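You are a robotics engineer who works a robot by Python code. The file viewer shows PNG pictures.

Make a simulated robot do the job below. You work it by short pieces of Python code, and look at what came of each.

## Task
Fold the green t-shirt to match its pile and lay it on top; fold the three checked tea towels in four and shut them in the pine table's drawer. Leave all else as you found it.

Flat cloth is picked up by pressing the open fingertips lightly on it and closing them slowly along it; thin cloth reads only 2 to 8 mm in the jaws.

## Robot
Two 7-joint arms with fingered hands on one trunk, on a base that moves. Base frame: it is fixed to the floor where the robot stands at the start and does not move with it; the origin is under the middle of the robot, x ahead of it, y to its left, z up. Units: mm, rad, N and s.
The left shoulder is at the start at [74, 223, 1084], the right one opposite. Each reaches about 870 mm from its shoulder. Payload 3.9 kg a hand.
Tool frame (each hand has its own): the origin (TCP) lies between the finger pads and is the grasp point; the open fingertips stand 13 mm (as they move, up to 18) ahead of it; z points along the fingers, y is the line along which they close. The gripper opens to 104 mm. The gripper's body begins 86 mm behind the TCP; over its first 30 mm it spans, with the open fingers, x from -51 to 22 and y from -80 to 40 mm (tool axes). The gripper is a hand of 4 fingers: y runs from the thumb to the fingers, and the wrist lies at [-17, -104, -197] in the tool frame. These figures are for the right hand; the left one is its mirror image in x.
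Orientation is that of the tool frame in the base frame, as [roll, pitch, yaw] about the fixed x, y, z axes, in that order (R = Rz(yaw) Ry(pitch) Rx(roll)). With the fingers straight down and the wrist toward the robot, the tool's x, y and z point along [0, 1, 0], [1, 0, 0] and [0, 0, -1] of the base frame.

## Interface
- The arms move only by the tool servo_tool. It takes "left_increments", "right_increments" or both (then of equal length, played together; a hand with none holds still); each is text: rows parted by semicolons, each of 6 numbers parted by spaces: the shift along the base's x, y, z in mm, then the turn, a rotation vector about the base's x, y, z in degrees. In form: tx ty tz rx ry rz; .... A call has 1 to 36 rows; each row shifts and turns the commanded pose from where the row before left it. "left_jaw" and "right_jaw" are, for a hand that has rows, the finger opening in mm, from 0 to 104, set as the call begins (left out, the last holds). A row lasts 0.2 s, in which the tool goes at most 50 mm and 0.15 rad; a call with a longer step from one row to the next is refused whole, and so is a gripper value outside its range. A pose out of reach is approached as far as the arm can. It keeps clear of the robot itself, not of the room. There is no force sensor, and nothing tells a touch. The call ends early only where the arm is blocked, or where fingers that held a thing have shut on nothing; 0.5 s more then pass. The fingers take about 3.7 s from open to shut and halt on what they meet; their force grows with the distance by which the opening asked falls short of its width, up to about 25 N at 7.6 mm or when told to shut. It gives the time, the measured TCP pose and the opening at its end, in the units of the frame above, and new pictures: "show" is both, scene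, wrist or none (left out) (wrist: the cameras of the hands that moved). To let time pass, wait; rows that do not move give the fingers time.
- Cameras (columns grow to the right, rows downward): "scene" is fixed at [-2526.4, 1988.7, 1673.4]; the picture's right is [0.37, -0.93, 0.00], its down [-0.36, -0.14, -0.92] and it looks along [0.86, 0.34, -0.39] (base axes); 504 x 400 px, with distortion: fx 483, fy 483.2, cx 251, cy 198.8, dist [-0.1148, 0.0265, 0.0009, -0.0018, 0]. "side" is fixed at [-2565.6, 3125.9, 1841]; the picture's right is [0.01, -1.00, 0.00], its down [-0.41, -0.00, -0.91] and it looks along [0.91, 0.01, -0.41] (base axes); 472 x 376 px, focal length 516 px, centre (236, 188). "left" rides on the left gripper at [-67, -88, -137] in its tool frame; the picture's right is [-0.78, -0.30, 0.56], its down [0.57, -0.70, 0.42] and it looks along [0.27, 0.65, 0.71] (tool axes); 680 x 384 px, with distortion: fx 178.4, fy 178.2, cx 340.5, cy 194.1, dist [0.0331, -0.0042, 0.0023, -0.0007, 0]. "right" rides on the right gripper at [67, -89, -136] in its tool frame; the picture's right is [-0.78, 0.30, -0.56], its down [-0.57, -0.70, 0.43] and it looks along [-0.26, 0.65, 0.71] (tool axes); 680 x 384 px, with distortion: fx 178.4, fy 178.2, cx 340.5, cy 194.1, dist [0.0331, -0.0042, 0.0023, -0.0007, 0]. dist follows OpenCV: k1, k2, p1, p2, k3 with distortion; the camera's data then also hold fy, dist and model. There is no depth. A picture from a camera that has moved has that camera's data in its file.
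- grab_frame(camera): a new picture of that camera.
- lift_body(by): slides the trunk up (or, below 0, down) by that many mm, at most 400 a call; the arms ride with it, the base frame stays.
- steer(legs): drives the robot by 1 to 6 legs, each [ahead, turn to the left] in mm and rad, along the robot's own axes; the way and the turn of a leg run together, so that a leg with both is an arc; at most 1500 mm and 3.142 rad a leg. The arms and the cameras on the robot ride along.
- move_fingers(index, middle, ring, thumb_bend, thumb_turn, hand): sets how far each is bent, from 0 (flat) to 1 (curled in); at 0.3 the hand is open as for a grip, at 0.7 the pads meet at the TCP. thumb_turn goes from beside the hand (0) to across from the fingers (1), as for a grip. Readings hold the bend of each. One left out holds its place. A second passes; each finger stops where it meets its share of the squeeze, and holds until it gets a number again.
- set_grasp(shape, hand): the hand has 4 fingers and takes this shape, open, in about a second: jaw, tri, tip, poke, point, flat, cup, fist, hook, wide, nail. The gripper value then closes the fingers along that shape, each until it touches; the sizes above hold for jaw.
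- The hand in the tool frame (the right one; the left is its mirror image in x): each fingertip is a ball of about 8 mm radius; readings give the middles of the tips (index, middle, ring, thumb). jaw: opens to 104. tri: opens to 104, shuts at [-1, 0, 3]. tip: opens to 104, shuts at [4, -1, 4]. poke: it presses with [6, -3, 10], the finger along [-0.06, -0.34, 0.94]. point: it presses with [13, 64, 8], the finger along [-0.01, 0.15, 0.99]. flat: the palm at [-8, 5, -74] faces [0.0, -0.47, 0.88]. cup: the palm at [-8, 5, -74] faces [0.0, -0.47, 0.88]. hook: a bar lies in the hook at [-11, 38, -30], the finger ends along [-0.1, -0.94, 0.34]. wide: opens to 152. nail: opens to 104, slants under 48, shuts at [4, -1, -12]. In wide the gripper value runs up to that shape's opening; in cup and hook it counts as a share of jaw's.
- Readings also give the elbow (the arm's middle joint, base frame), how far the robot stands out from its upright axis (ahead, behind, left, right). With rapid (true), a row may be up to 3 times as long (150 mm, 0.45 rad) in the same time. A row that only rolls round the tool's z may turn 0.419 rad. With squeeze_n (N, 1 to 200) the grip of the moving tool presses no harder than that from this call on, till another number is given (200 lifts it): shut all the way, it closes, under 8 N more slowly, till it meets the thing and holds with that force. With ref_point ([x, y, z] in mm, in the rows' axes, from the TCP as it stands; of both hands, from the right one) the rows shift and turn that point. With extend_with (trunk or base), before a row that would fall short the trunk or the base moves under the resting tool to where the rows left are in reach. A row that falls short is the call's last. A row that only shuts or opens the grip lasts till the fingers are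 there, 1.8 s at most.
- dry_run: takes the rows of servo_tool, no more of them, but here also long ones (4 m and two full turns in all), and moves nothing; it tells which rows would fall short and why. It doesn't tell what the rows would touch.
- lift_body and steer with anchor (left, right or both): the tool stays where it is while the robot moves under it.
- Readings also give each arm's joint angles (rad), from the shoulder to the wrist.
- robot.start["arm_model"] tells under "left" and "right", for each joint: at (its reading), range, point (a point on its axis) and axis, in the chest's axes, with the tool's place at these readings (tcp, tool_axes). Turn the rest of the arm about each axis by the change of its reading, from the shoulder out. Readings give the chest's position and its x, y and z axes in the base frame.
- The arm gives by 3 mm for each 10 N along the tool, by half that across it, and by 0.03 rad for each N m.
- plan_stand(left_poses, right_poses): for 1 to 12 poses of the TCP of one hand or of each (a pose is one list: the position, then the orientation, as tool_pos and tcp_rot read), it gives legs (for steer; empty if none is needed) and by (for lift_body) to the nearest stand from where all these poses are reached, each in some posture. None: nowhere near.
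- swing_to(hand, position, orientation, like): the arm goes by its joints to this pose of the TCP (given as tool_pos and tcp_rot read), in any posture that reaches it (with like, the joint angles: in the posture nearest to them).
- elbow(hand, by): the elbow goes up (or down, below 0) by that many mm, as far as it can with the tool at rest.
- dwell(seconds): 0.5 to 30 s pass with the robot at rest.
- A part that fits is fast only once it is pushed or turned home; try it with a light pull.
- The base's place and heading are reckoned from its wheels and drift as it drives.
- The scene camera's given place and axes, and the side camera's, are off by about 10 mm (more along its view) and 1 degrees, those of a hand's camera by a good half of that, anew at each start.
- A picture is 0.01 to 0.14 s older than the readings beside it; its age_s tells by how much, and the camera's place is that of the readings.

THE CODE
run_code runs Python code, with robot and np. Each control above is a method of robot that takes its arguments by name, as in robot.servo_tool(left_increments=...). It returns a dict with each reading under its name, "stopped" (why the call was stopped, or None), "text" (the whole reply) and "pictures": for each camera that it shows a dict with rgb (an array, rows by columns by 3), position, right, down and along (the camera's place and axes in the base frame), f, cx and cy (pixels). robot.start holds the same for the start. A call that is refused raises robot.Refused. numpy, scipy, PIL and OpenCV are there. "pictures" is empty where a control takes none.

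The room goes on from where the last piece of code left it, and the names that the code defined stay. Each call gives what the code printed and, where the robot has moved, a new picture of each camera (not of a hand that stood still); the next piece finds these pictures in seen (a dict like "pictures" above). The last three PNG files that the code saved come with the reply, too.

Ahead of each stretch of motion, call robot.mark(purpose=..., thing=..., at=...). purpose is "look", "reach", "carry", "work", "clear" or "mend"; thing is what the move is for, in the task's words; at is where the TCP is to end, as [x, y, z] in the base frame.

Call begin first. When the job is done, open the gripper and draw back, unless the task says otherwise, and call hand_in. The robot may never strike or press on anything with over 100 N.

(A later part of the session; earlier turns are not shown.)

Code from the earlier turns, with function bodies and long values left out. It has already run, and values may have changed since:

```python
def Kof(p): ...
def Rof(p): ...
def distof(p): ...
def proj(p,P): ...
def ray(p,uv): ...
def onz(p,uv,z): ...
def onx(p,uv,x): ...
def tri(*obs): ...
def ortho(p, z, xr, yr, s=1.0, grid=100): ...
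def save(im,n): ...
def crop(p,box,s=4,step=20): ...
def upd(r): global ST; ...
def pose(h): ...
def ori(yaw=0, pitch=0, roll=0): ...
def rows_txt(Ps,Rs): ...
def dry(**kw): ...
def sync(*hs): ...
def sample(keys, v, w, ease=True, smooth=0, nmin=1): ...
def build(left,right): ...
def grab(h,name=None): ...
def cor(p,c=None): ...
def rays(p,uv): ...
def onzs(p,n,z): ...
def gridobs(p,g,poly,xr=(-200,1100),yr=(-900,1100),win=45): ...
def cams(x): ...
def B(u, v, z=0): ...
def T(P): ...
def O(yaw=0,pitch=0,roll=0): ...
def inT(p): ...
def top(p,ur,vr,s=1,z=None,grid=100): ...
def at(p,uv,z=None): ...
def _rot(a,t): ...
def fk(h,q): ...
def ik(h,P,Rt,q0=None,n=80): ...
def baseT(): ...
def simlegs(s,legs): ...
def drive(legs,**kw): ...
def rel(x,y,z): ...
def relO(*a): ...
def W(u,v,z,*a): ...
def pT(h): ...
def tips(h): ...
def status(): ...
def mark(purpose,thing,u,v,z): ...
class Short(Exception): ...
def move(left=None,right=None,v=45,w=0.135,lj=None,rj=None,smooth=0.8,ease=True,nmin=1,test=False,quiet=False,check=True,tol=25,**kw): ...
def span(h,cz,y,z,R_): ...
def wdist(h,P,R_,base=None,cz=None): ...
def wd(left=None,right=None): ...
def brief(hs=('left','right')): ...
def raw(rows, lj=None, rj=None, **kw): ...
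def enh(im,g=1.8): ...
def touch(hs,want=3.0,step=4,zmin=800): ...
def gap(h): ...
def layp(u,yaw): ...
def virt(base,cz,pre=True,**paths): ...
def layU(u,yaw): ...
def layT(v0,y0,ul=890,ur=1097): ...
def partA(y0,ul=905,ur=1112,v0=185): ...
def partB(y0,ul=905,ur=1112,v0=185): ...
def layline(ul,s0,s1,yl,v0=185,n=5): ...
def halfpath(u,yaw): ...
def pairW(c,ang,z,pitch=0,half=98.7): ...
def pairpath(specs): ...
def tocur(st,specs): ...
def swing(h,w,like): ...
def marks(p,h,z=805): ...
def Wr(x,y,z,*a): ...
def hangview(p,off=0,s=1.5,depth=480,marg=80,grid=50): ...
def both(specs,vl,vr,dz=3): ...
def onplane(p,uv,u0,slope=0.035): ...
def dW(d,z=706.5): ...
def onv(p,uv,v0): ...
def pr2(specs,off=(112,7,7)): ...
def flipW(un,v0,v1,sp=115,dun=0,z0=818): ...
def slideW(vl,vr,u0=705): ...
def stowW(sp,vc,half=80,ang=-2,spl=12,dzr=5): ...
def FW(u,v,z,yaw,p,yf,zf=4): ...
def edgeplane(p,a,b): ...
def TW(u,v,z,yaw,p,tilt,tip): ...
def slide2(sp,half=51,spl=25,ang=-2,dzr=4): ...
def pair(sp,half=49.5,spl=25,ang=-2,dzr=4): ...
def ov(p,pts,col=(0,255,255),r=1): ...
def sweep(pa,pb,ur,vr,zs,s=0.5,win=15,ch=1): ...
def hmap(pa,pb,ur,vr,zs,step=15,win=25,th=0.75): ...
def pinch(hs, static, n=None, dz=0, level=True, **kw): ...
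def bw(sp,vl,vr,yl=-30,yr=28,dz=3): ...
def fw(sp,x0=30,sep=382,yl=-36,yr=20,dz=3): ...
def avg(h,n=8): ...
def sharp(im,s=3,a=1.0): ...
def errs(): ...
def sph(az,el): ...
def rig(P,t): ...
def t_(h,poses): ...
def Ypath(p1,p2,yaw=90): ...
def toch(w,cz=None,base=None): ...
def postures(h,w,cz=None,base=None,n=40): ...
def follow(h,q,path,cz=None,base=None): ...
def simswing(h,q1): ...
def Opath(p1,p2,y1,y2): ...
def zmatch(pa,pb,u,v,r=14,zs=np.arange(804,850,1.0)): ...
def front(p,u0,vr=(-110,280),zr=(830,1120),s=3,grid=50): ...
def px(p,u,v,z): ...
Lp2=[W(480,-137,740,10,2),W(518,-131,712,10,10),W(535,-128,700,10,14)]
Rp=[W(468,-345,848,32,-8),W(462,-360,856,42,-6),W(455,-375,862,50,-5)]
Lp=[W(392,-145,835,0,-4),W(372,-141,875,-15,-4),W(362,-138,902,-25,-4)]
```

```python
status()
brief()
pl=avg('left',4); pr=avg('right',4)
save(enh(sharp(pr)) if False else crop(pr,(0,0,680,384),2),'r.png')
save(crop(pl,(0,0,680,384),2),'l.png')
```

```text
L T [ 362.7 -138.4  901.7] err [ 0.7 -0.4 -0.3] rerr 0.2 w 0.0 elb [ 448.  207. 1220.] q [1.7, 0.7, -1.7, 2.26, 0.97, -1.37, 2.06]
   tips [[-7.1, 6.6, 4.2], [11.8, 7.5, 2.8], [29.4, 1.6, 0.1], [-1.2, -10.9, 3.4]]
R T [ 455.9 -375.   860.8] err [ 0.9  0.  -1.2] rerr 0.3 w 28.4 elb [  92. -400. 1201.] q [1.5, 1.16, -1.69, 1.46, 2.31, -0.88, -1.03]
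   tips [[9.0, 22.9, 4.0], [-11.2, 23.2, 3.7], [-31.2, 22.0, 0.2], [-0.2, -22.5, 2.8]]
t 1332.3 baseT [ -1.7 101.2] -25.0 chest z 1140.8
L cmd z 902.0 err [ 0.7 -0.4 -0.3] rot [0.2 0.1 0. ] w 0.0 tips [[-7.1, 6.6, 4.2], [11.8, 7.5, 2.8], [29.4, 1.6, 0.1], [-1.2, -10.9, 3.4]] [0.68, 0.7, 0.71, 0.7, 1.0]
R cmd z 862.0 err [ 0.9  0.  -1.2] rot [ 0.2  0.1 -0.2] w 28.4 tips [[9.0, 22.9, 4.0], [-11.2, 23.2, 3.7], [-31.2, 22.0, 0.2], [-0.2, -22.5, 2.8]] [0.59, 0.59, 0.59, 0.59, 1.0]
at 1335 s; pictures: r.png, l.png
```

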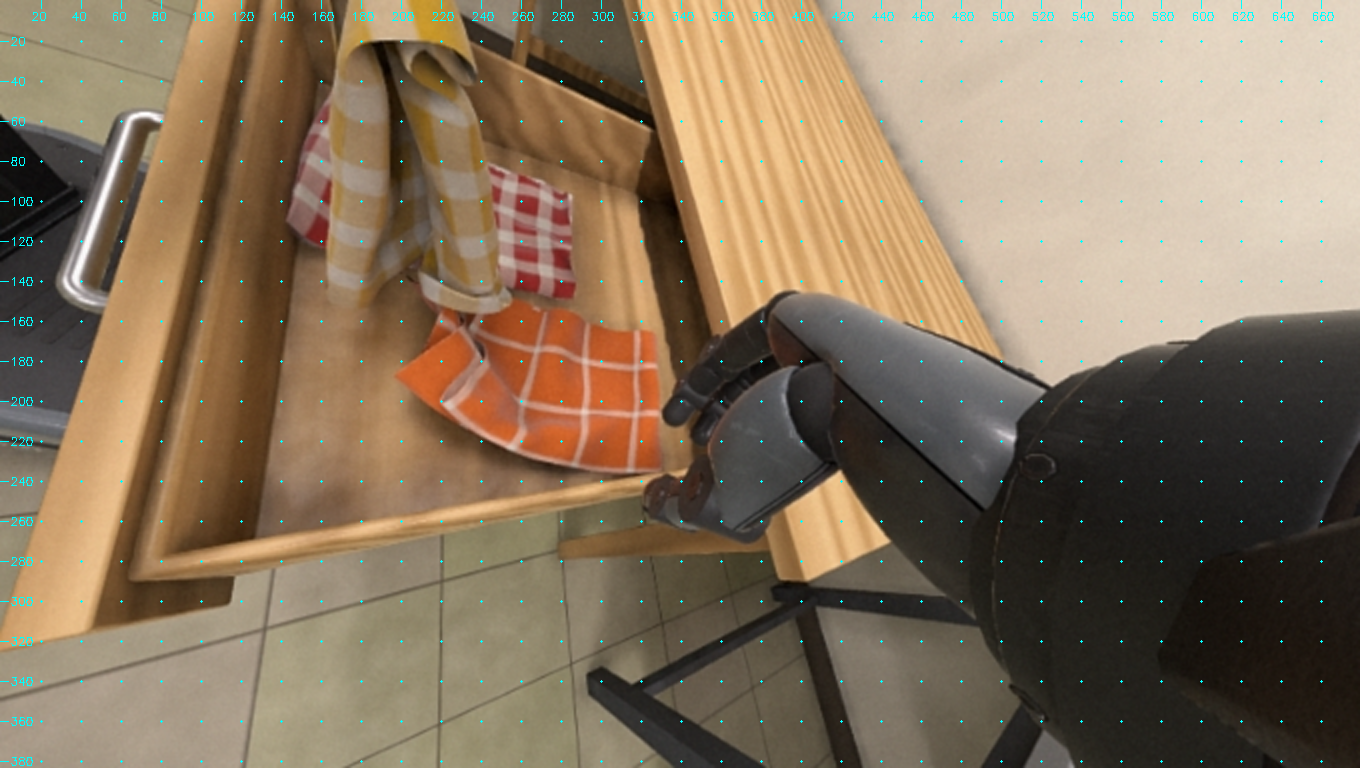

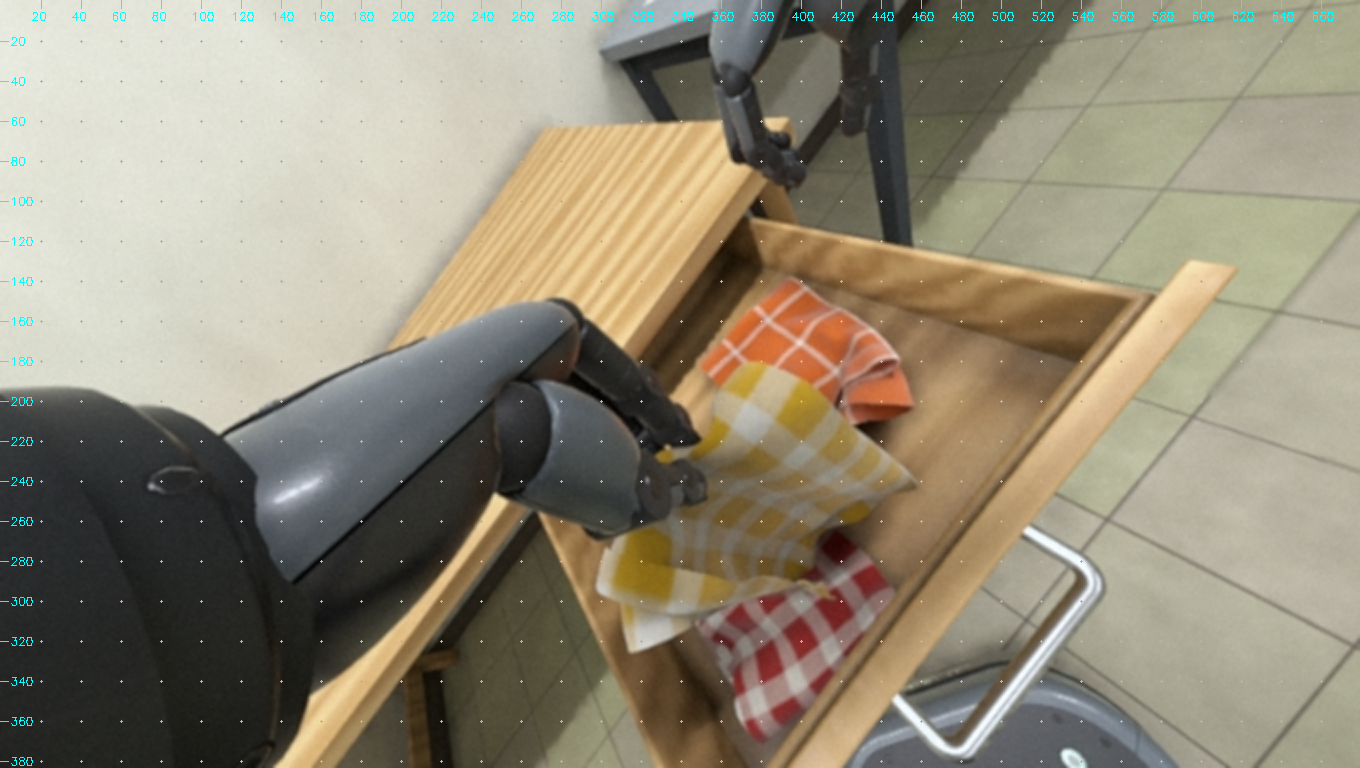

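```python
for uv in [(230,150),(250,150),(212,140),(175,152),(165,150),(198,187),(222,200),(220,155)]:
    print(uv, np.round(at(pr,uv,680)), np.round(at(pr,uv,667)))
mark('carry','yellow tea towel',335,-172,880)
move(left=[W(338,-172,897,-12,-4),W(335,-174,880,-8,-4)],v=14)
pl=avg('left',4); pr=avg('right',4)
save(crop(pr,(100,0,400,300),3),'r.png')
save(crop(pl,(280,100,580,384),3),'l.png')
```

```text
(230, 150) [ 387. -181.  680.] [ 388. -172.  667.]
(250, 150) [ 419. -177.  680.] [ 422. -168.  667.]
(212, 140) [ 362. -163.  680.] [ 362. -154.  667.]
(175, 152) [ 316. -193.  680.] [ 314. -185.  667.]
(165, 150) [ 305. -191.  680.] [ 303. -183.  667.]
(198, 187) [ 341. -252.  680.] [ 341. -246.  667.]
(222, 200) [ 370. -275.  680.] [ 371. -271.  667.]
(220, 155) [ 372. -192.  680.] [ 372. -184.  667.]
L T [ 335.8 -174.6  879. ] err [ 0.8 -0.6 -1. ] rerr 0.2 w 0.0 elb [ 429.  135. 1196.] q [1.7, 0.43, -1.67, 2.07, 1.09, -1.55, 2.35]
   tips [[-7.1, 6.6, 4.2], [11.8, 7.5, 2.8], [29.4, 1.6, 0.1], [-0.2, -11.2, 3.1]]
R T [ 455.9 -375.   861. ] err [ 0.9  0.  -1. ] rerr 0.3 w 28.4 elb [  92. -400. 1201.] q [1.5, 1.16, -1.69, 1.46, 2.31, -0.88, -1.03]
   tips [[9.0, 22.9, 4.0], [-11.2, 23.2, 3.7], [-31.2, 22.0, 0.2], [-0.2, -22.5, 2.8]]
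t 1336.2 baseT [ -1.7 101.2] -25.0 chest z 1140.6
at 1336 s; pictures: scene, left, side, r.png, l.png
```

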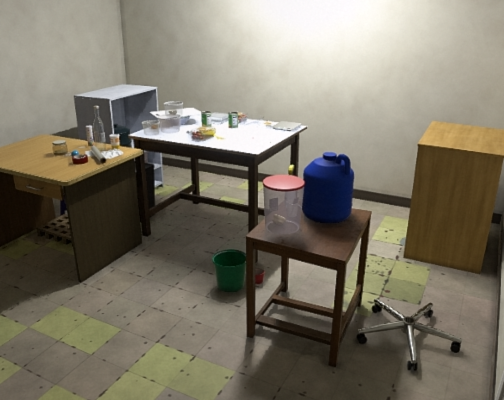

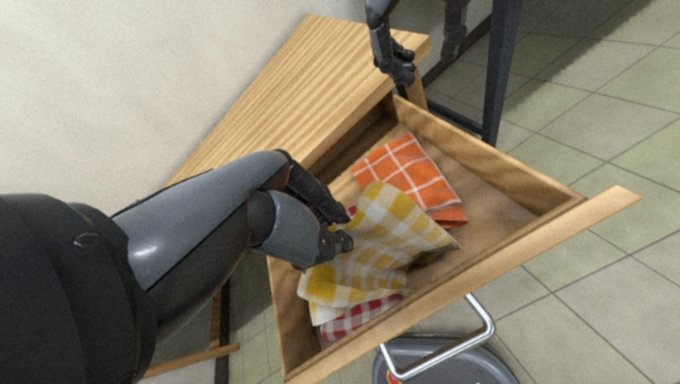

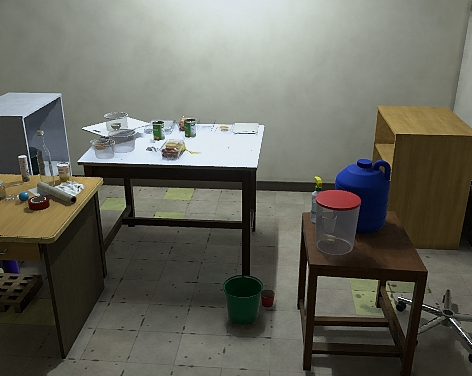

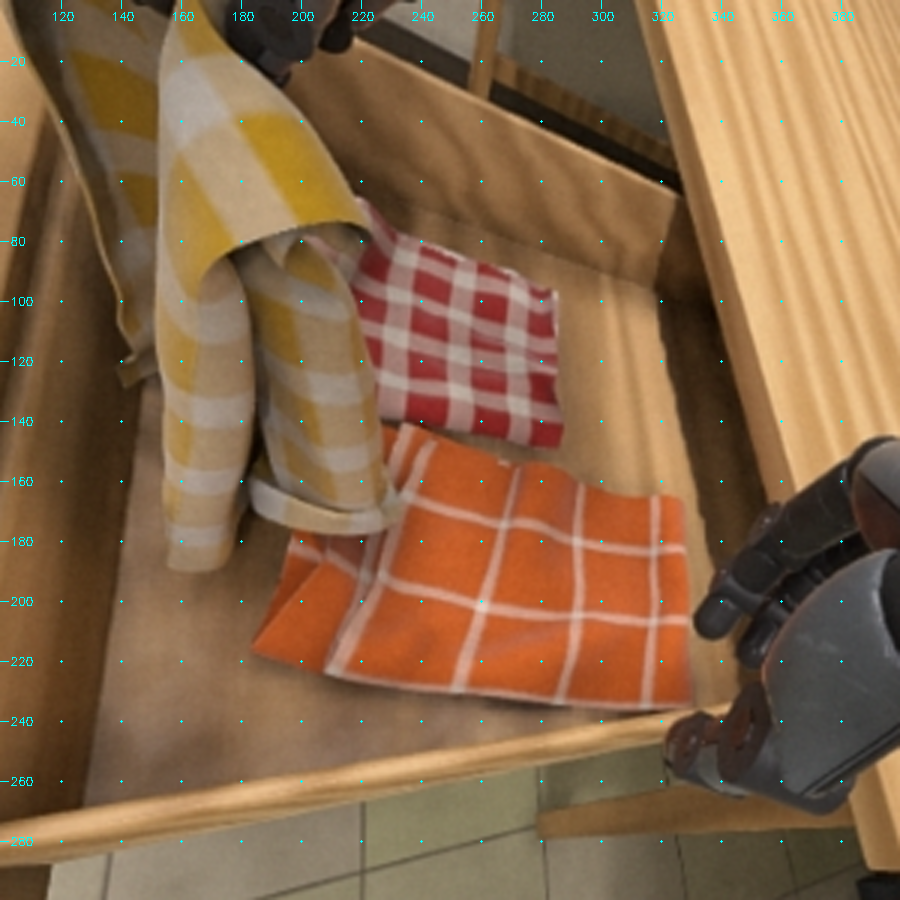

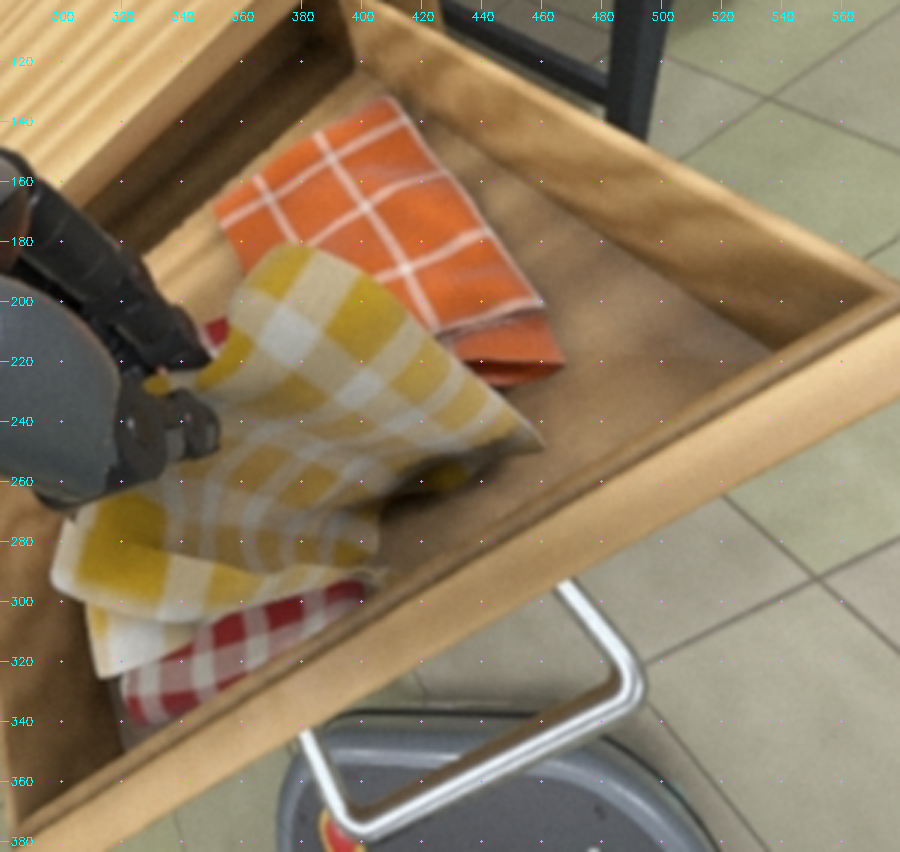

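```python
mark('carry','yellow tea towel',535,-160,705)
move(left=[W(352,-173,864,-6,-4),W(395,-170,835,-4,-2),W(440,-168,802,-2,0)],v=16)
pl=avg('left',4); pr=avg('right',4)
save(crop(pr,(100,0,400,300),3),'r.png')
save(crop(pl,(280,100,580,384),3),'l.png')
```

```text
L T [ 441.  -168.6  800.9] err [ 1.  -0.6 -1.1] rerr 0.4 w 0.0 elb [ 438.  150. 1157.] q [1.58, 0.44, -1.85, 1.84, 0.92, -1.4, 2.33]
   tips [[-7.1, 6.6, 4.2], [11.3, 6.8, 3.7], [29.4, 1.6, 0.1], [-0.4, -10.8, 4.6]]
R T [ 455.9 -375.1  860.8] err [ 0.9 -0.1 -1.2] rerr 0.3 w 28.4 elb [  93. -400. 1200.] q [1.51, 1.16, -1.69, 1.46, 2.31, -0.88, -1.02]
   tips [[9.0, 22.9, 4.0], [-11.2, 23.2, 3.7], [-31.2, 22.0, 0.2], [-0.2, -22.5, 2.8]]
t 1338.8 baseT [ -1.7 101.2] -25.0 chest z 1139.0
at 1339 s; pictures: scene, left, side, r.png, l.png
```

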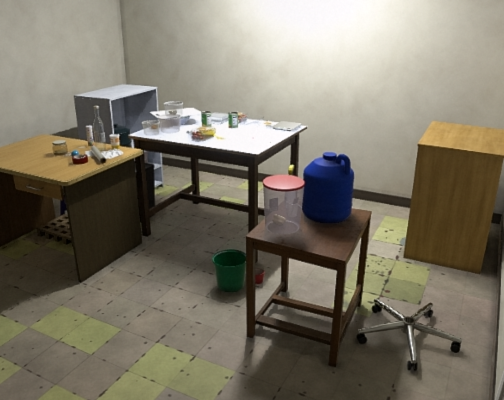

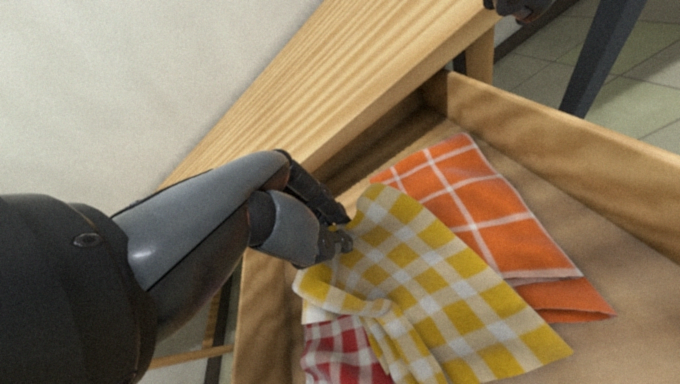

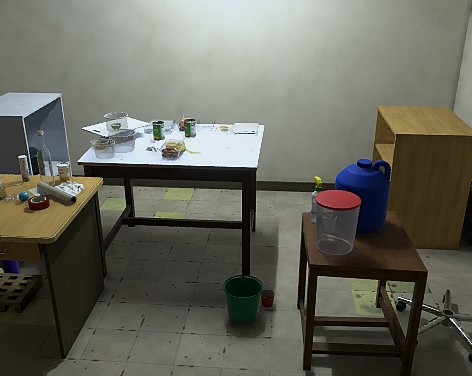

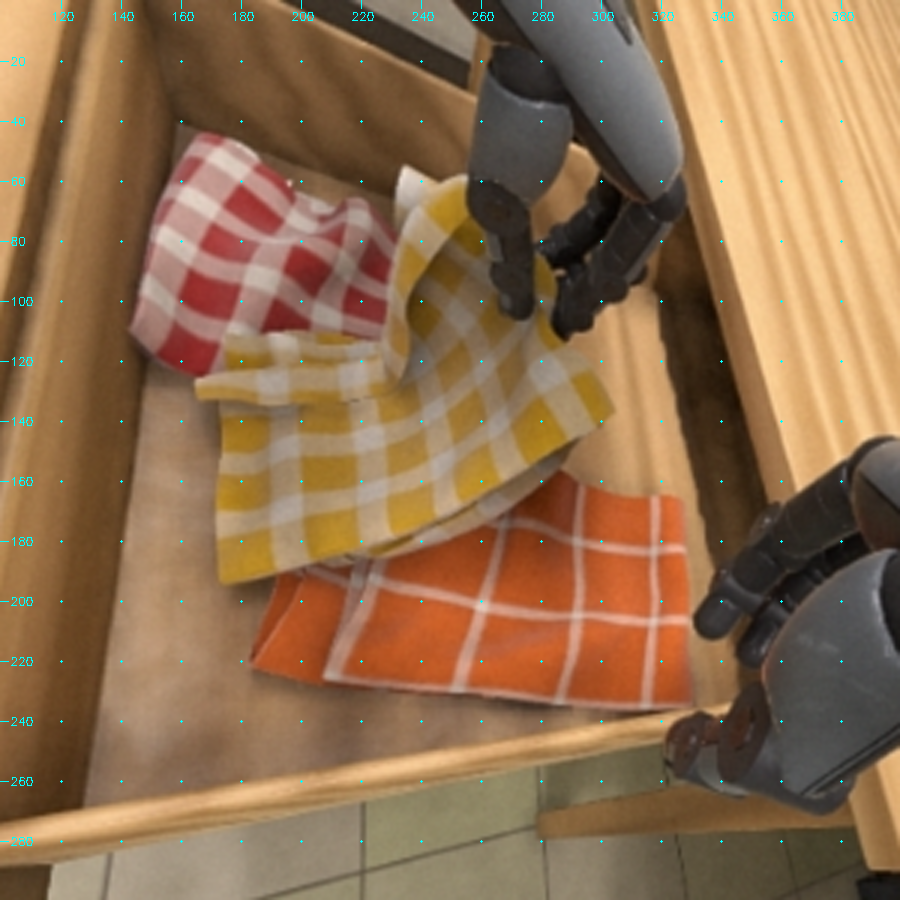

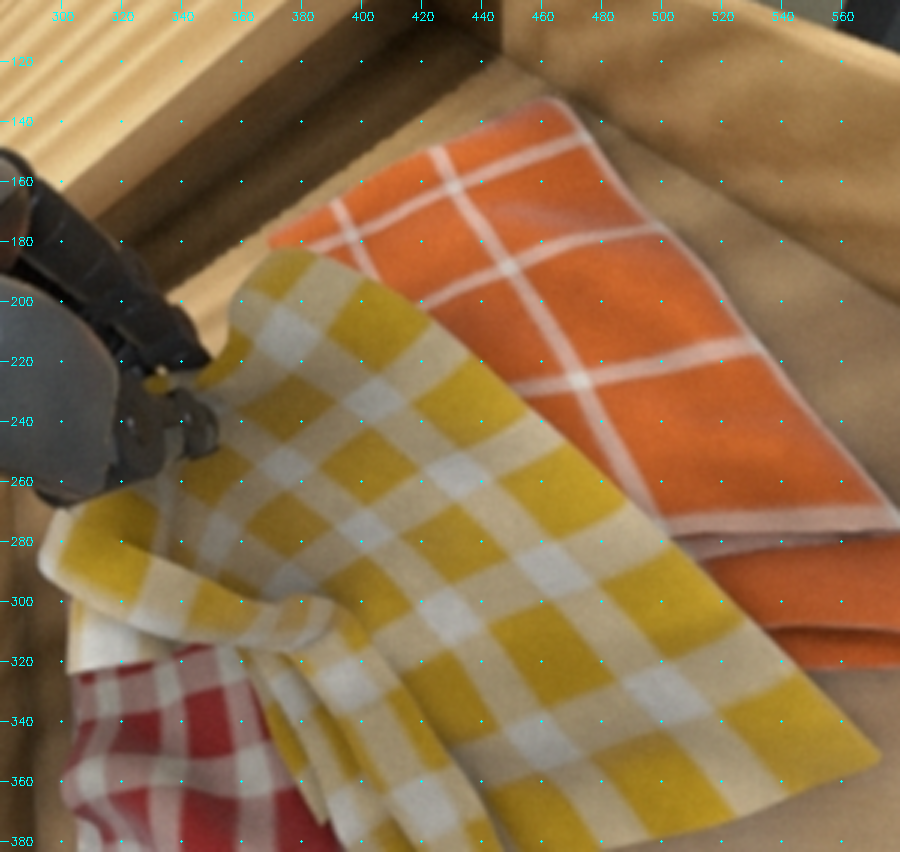

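```python
for uv in [(173,193),(165,128),(175,111),(228,125)]:
    print(uv, np.round(at(pr,uv,675)))
move(left=[W(480,-166,765,-1,4),W(512,-164,725,0,10),W(532,-163,700,0,14)],v=16)
pl=avg('left',4); pr=avg('right',4)
save(crop(pr,(100,0,400,300),3),'r.png')
save(crop(pl,(280,100,680,384),2.5),'l.png')
save(top(pr,(250,650),(-400,80),2,z=673,grid=50),'t.png')
```

```text
(173, 193) [ 313. -259.  675.]
(165, 128) [ 304. -147.  675.]
(175, 111) [ 315. -110.  675.]
(228, 125) [ 388. -122.  675.]
L T [ 532.9 -163.4  699. ] err [ 0.9 -0.4 -1. ] rerr 0.2 w 0.0 elb [ 415.  125. 1085.] q [1.4, 0.25, -2.09, 1.4, 0.65, -1.3, 2.43]
   tips [[-7.1, 6.6, 4.2], [11.3, 6.8, 3.7], [29.4, 1.6, 0.1], [-0.4, -10.8, 4.6]]
R T [ 455.9 -374.9  861. ] err [ 0.9  0.1 -1. ] rerr 0.3 w 28.4 elb [  92. -400. 1201.] q [1.5, 1.16, -1.69, 1.46, 2.31, -0.88, -1.03]
   tips [[9.0, 22.9, 4.0], [-11.2, 23.2, 3.7], [-31.2, 22.0, 0.2], [-0.2, -22.5, 2.8]]
t 1341.6 baseT [ -1.7 101.2] -25.0 chest z 1140.9
at 1342 s; pictures: scene, left, side, r.png, l.png, t.png
```

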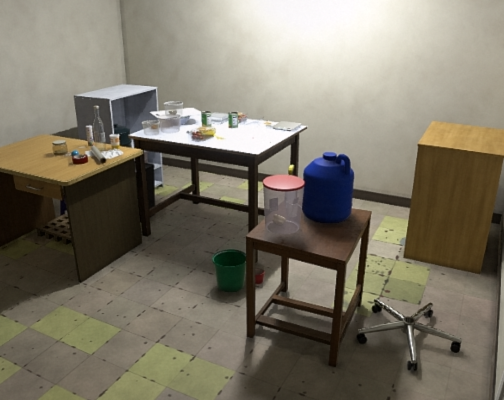

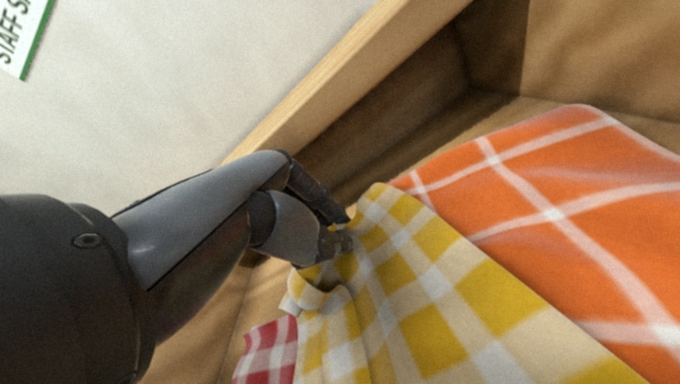

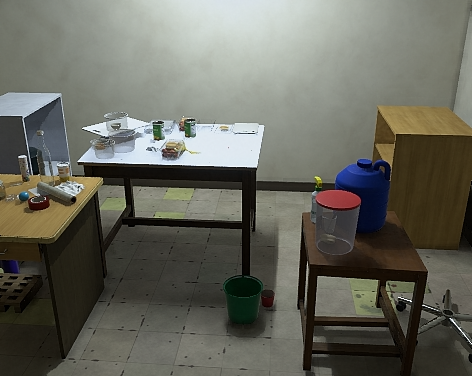

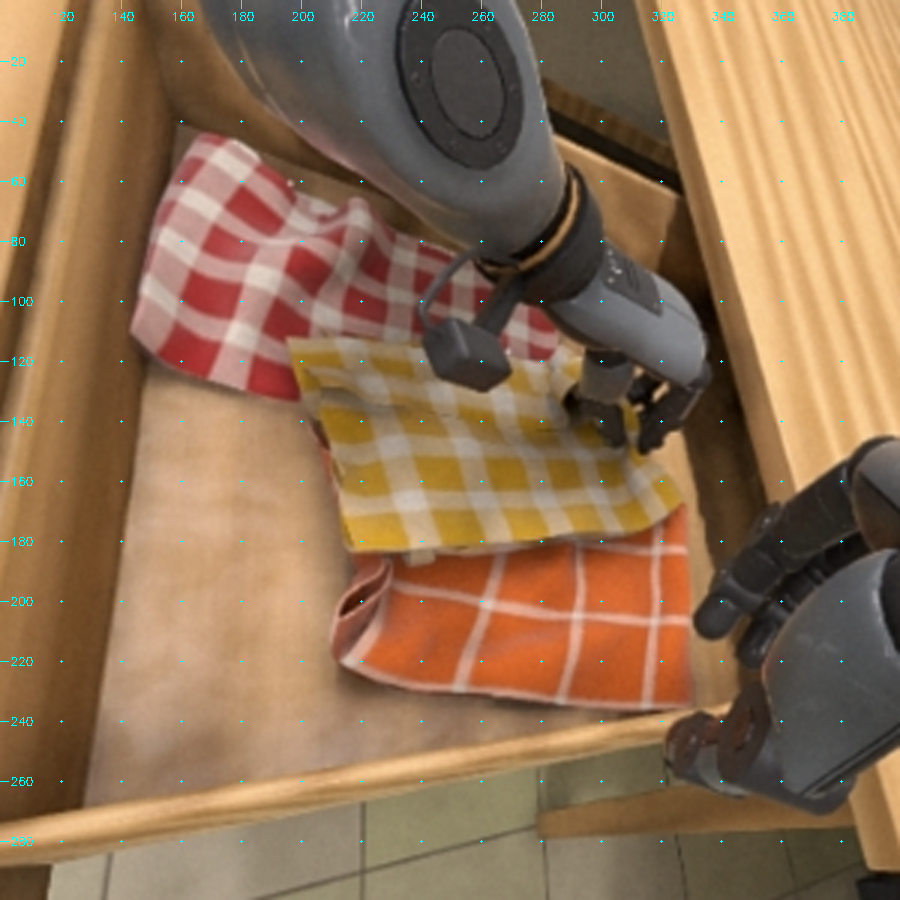

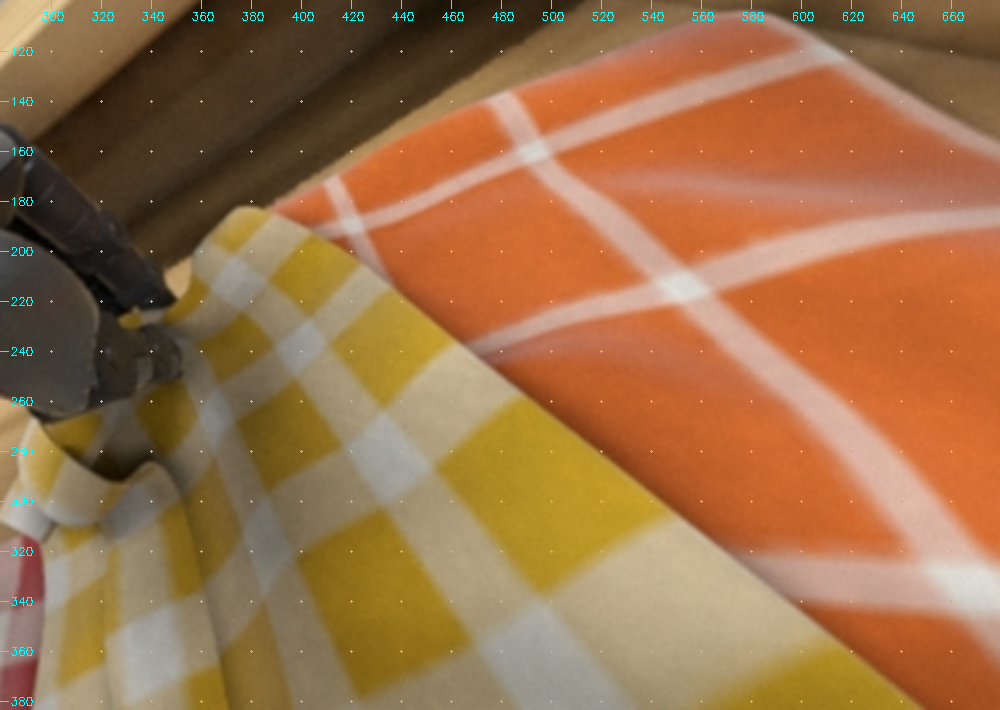

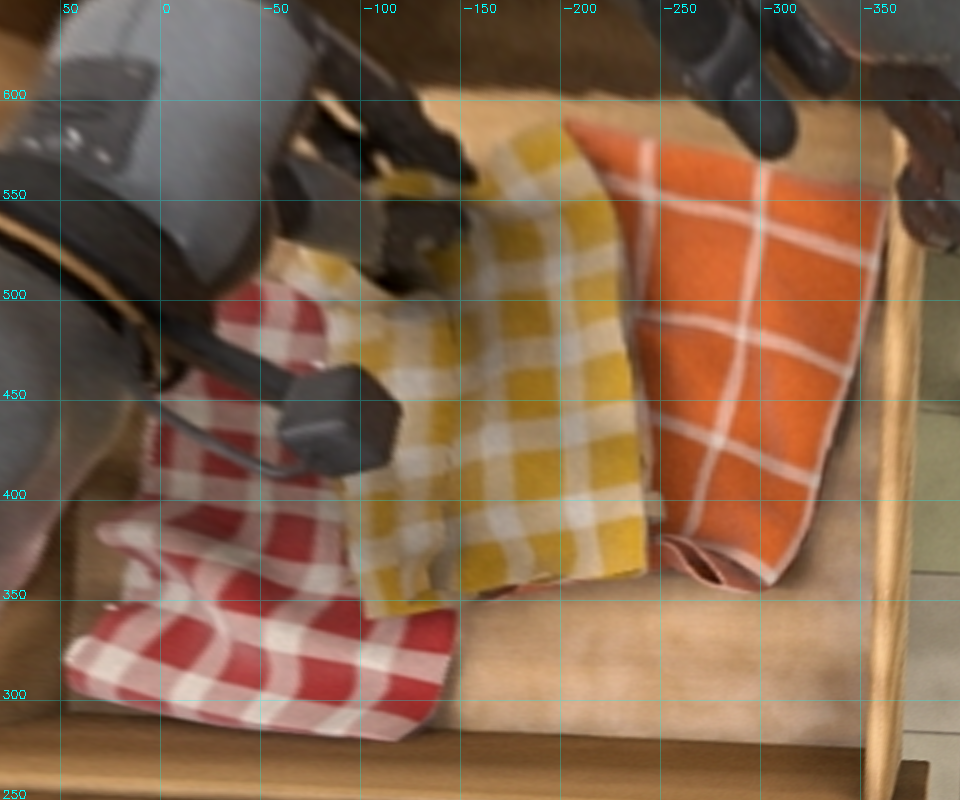

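```python
pr=avg('right',10)
save(crop(sharp(pr) if isinstance(sharp(pr),dict) else pr,(180,100,300,240),8),'r.png')
for uv in [(240,186),(229,187),(212,212),(213,220),(218,184),(205,142),(197,113)]:
    print(uv,np.round(at(pr,uv,675)),np.round(at(pr,uv,690)))
print(inT(pr)['position'])
```

```text
Traceback (most recent call last):
  File "code510", line 2, in <module>
    save(crop(sharp(pr) if isinstance(sharp(pr),dict) else pr,(180,100,300,240),8),'r.png')
                                      ~~~~~^^^^
  File "code348", line 6, in sharp
    f=im.astype(float); return np.clip(f+(f-cv2.GaussianBlur(f,(0,0),s))*a,0,255).astype(np.uint8)
      ^^^^^^^^^
AttributeError: 'dict' object has no attribute 'astype'
at 1342 s; pictures: none, as the robot has not moved
```

```python
save(crop(pr,(180,100,300,240),8),'r.png')
for uv in [(240,186),(229,187),(212,212),(213,220),(218,184),(205,142),(197,113)]:
    print(uv,np.round(at(pr,uv,675)),np.round(at(pr,uv,690)))
print(inT(pr)['position'])
```

```text
(240, 186) [ 397. -249.  675.] [ 395. -256.  690.]
(229, 187) [ 381. -251.  675.] [ 380. -257.  690.]
(212, 212) [ 357. -292.  675.] [ 357. -297.  690.]
(213, 220) [ 358. -305.  675.] [ 358. -309.  690.]
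(218, 184) [ 366. -245.  675.] [ 366. -252.  690.]
(205, 142) [ 352. -166.  675.] [ 353. -176.  690.]
(197, 113) [ 344. -106.  675.] [ 344. -119.  690.]
[ 358.3 -394.2 1003.5]
at 1342 s; pictures: r.png
```

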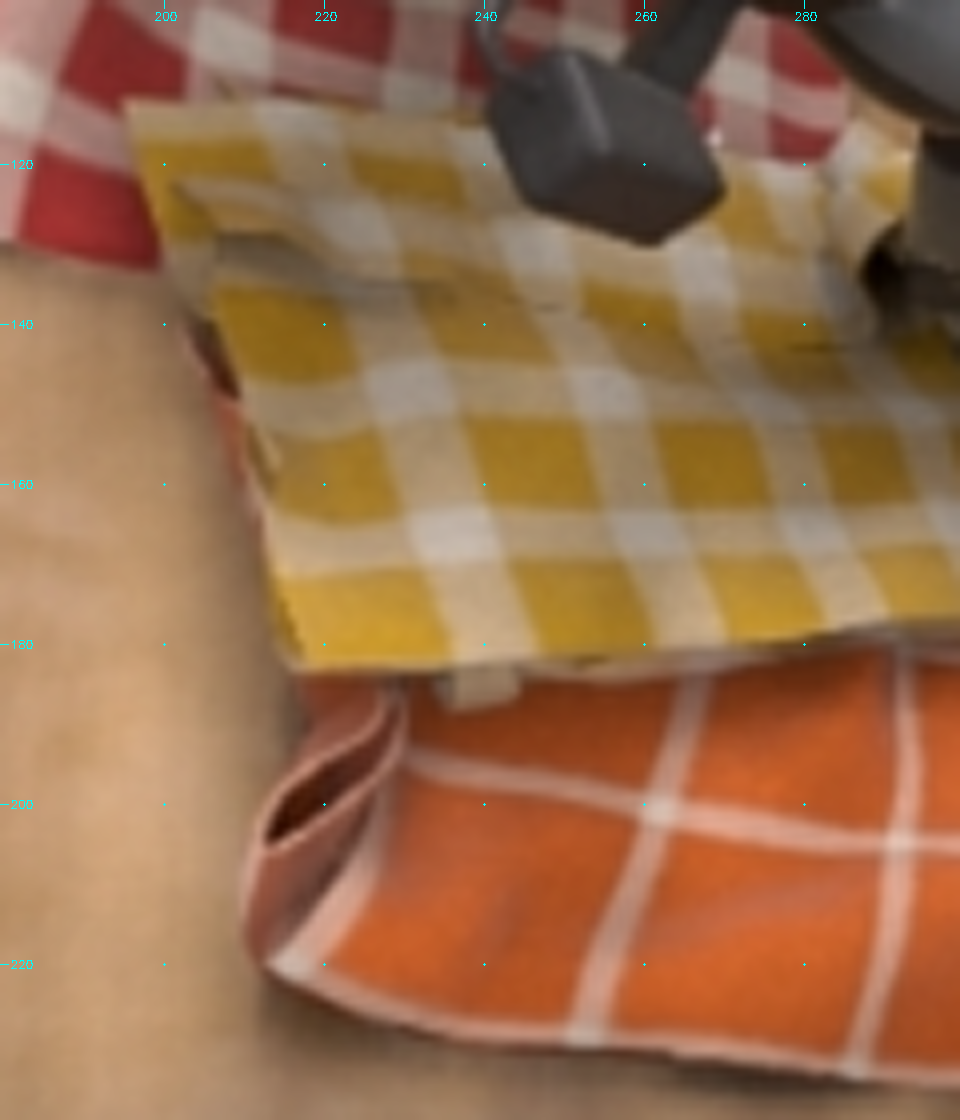

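```python
mark('mend','yellow tea towel',497,-165,698)
move(left=[W(497,-165,698,0,12)],v=9)
pl=avg('left',4); pr=avg('right',8)
save(crop(pr,(150,80,350,260),5),'r.png')
save(crop(pl,(280,100,680,384),2.5),'l.png')
```

```text
L T [ 497.8 -165.8  697.4] err [ 0.8 -0.8 -0.6] rerr 0.2 w 0.0 elb [ 413.  121. 1086.] q [1.41, 0.23, -2.07, 1.47, 0.67, -1.35, 2.46]
   tips [[-7.1, 6.6, 4.2], [11.3, 6.8, 3.7], [29.4, 1.6, 0.1], [-0.4, -10.8, 4.6]]
R T [ 456.  -375.   860.8] err [ 1.   0.  -1.2] rerr 0.3 w 28.4 elb [  92. -400. 1201.] q [1.5, 1.16, -1.69, 1.46, 2.31, -0.88, -1.03]
   tips [[9.0, 22.9, 4.0], [-11.2, 23.2, 3.7], [-31.2, 22.0, 0.2], [-0.2, -22.5, 2.8]]
t 1343.3 baseT [ -1.7 101.2] -25.0 chest z 1140.9
at 1343 s; pictures: scene, left, side, r.png, l.png
```

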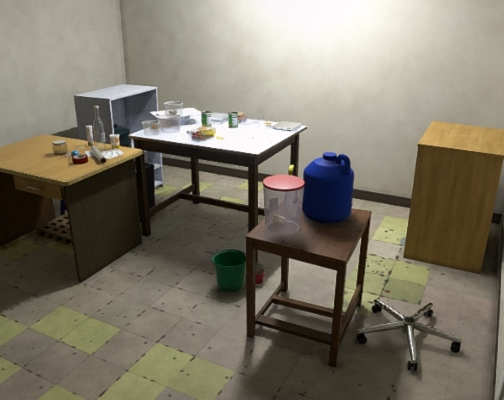

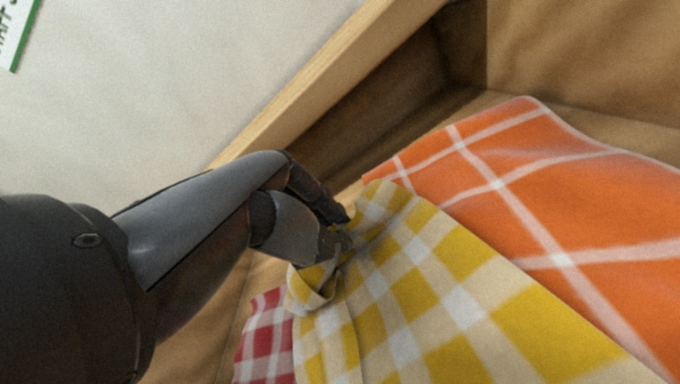

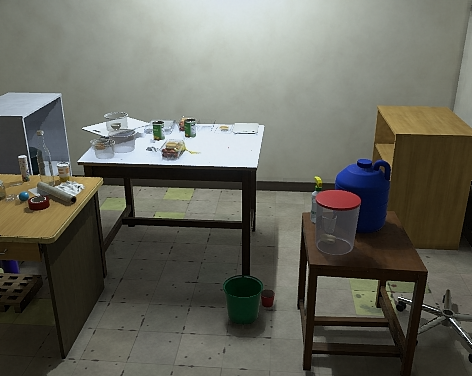

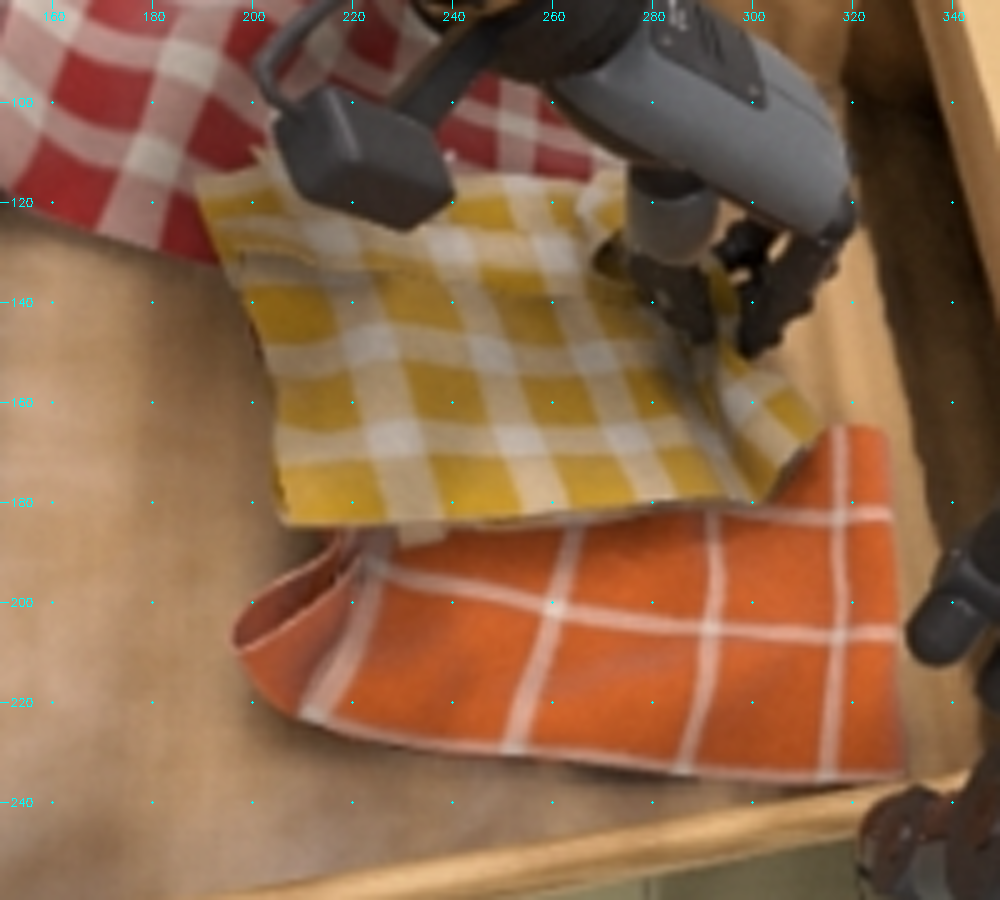

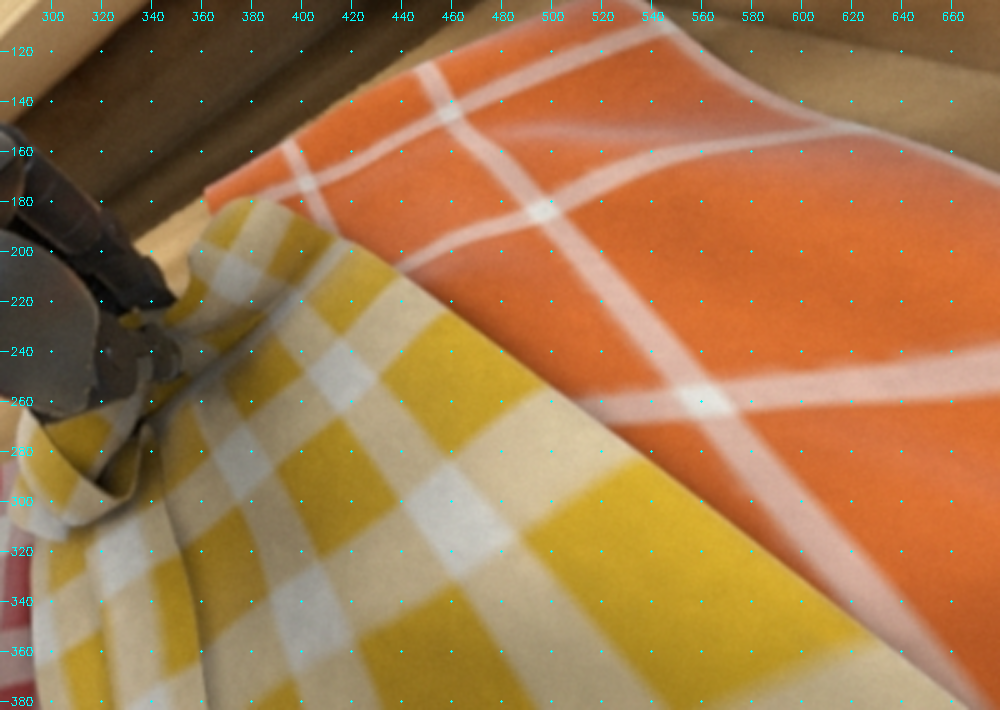

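```python
mark('carry','yellow tea towel',512,-165,690)
move(left=[W(512,-165,690,0,10)],v=9,quiet=True)
mark('clear','yellow tea towel',470,-120,790)
raw({'left':[(0.5,0,0)]*7},lj=30)
brief(['left'])
move(left=[W(508,-165,720,0,10),W(490,-150,770,-10,6),W(465,-110,815,-30,0)],v=22)
pl=avg('left',6); pr=avg('right',8)
save(crop(pr,(130,40,350,260),4.5),'r.png')
save(top(pr,(250,650),(-400,80),2,z=673,grid=50),'t.png')
save(top(pl,(250,650),(-400,80),2,z=673,grid=50),'l.png')
```

```text
L cmd z 690.0 err [ 0.4  0.3 -0.7] rot [0.1 0.1 0. ] w 32.2 tips [[-9.3, 23.6, 3.4], [10.8, 23.4, 3.8], [31.1, 22.9, 0.8], [0.3, -23.4, 3.2]] [0.58, 0.59, 0.59, 0.57, 1.0]
L T [ 466.4 -109.5  814. ] err [ 1.4  0.5 -1. ] rerr 0.4 w 31.9 elb [ 455.  237. 1210.] q [1.68, 0.78, -2.07, 2.09, 0.61, -0.99, 2.05]
   tips [[-9.3, 23.6, 3.4], [10.8, 23.4, 3.8], [31.1, 22.9, 0.8], [0.3, -23.4, 3.2]]
R T [ 456.  -374.9  860.9] err [ 1.   0.1 -1.1] rerr 0.3 w 28.4 elb [  92. -400. 1201.] q [1.5, 1.16, -1.69, 1.45, 2.31, -0.88, -1.03]
   tips [[9.0, 22.9, 4.0], [-11.2, 23.2, 3.7], [-31.2, 22.0, 0.2], [-0.2, -22.5, 2.8]]
t 1349.6 baseT [ -1.7 101.2] -25.0 chest z 1141.9
at 1350 s; pictures: scene, left, side, r.png, t.png, l.png
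```

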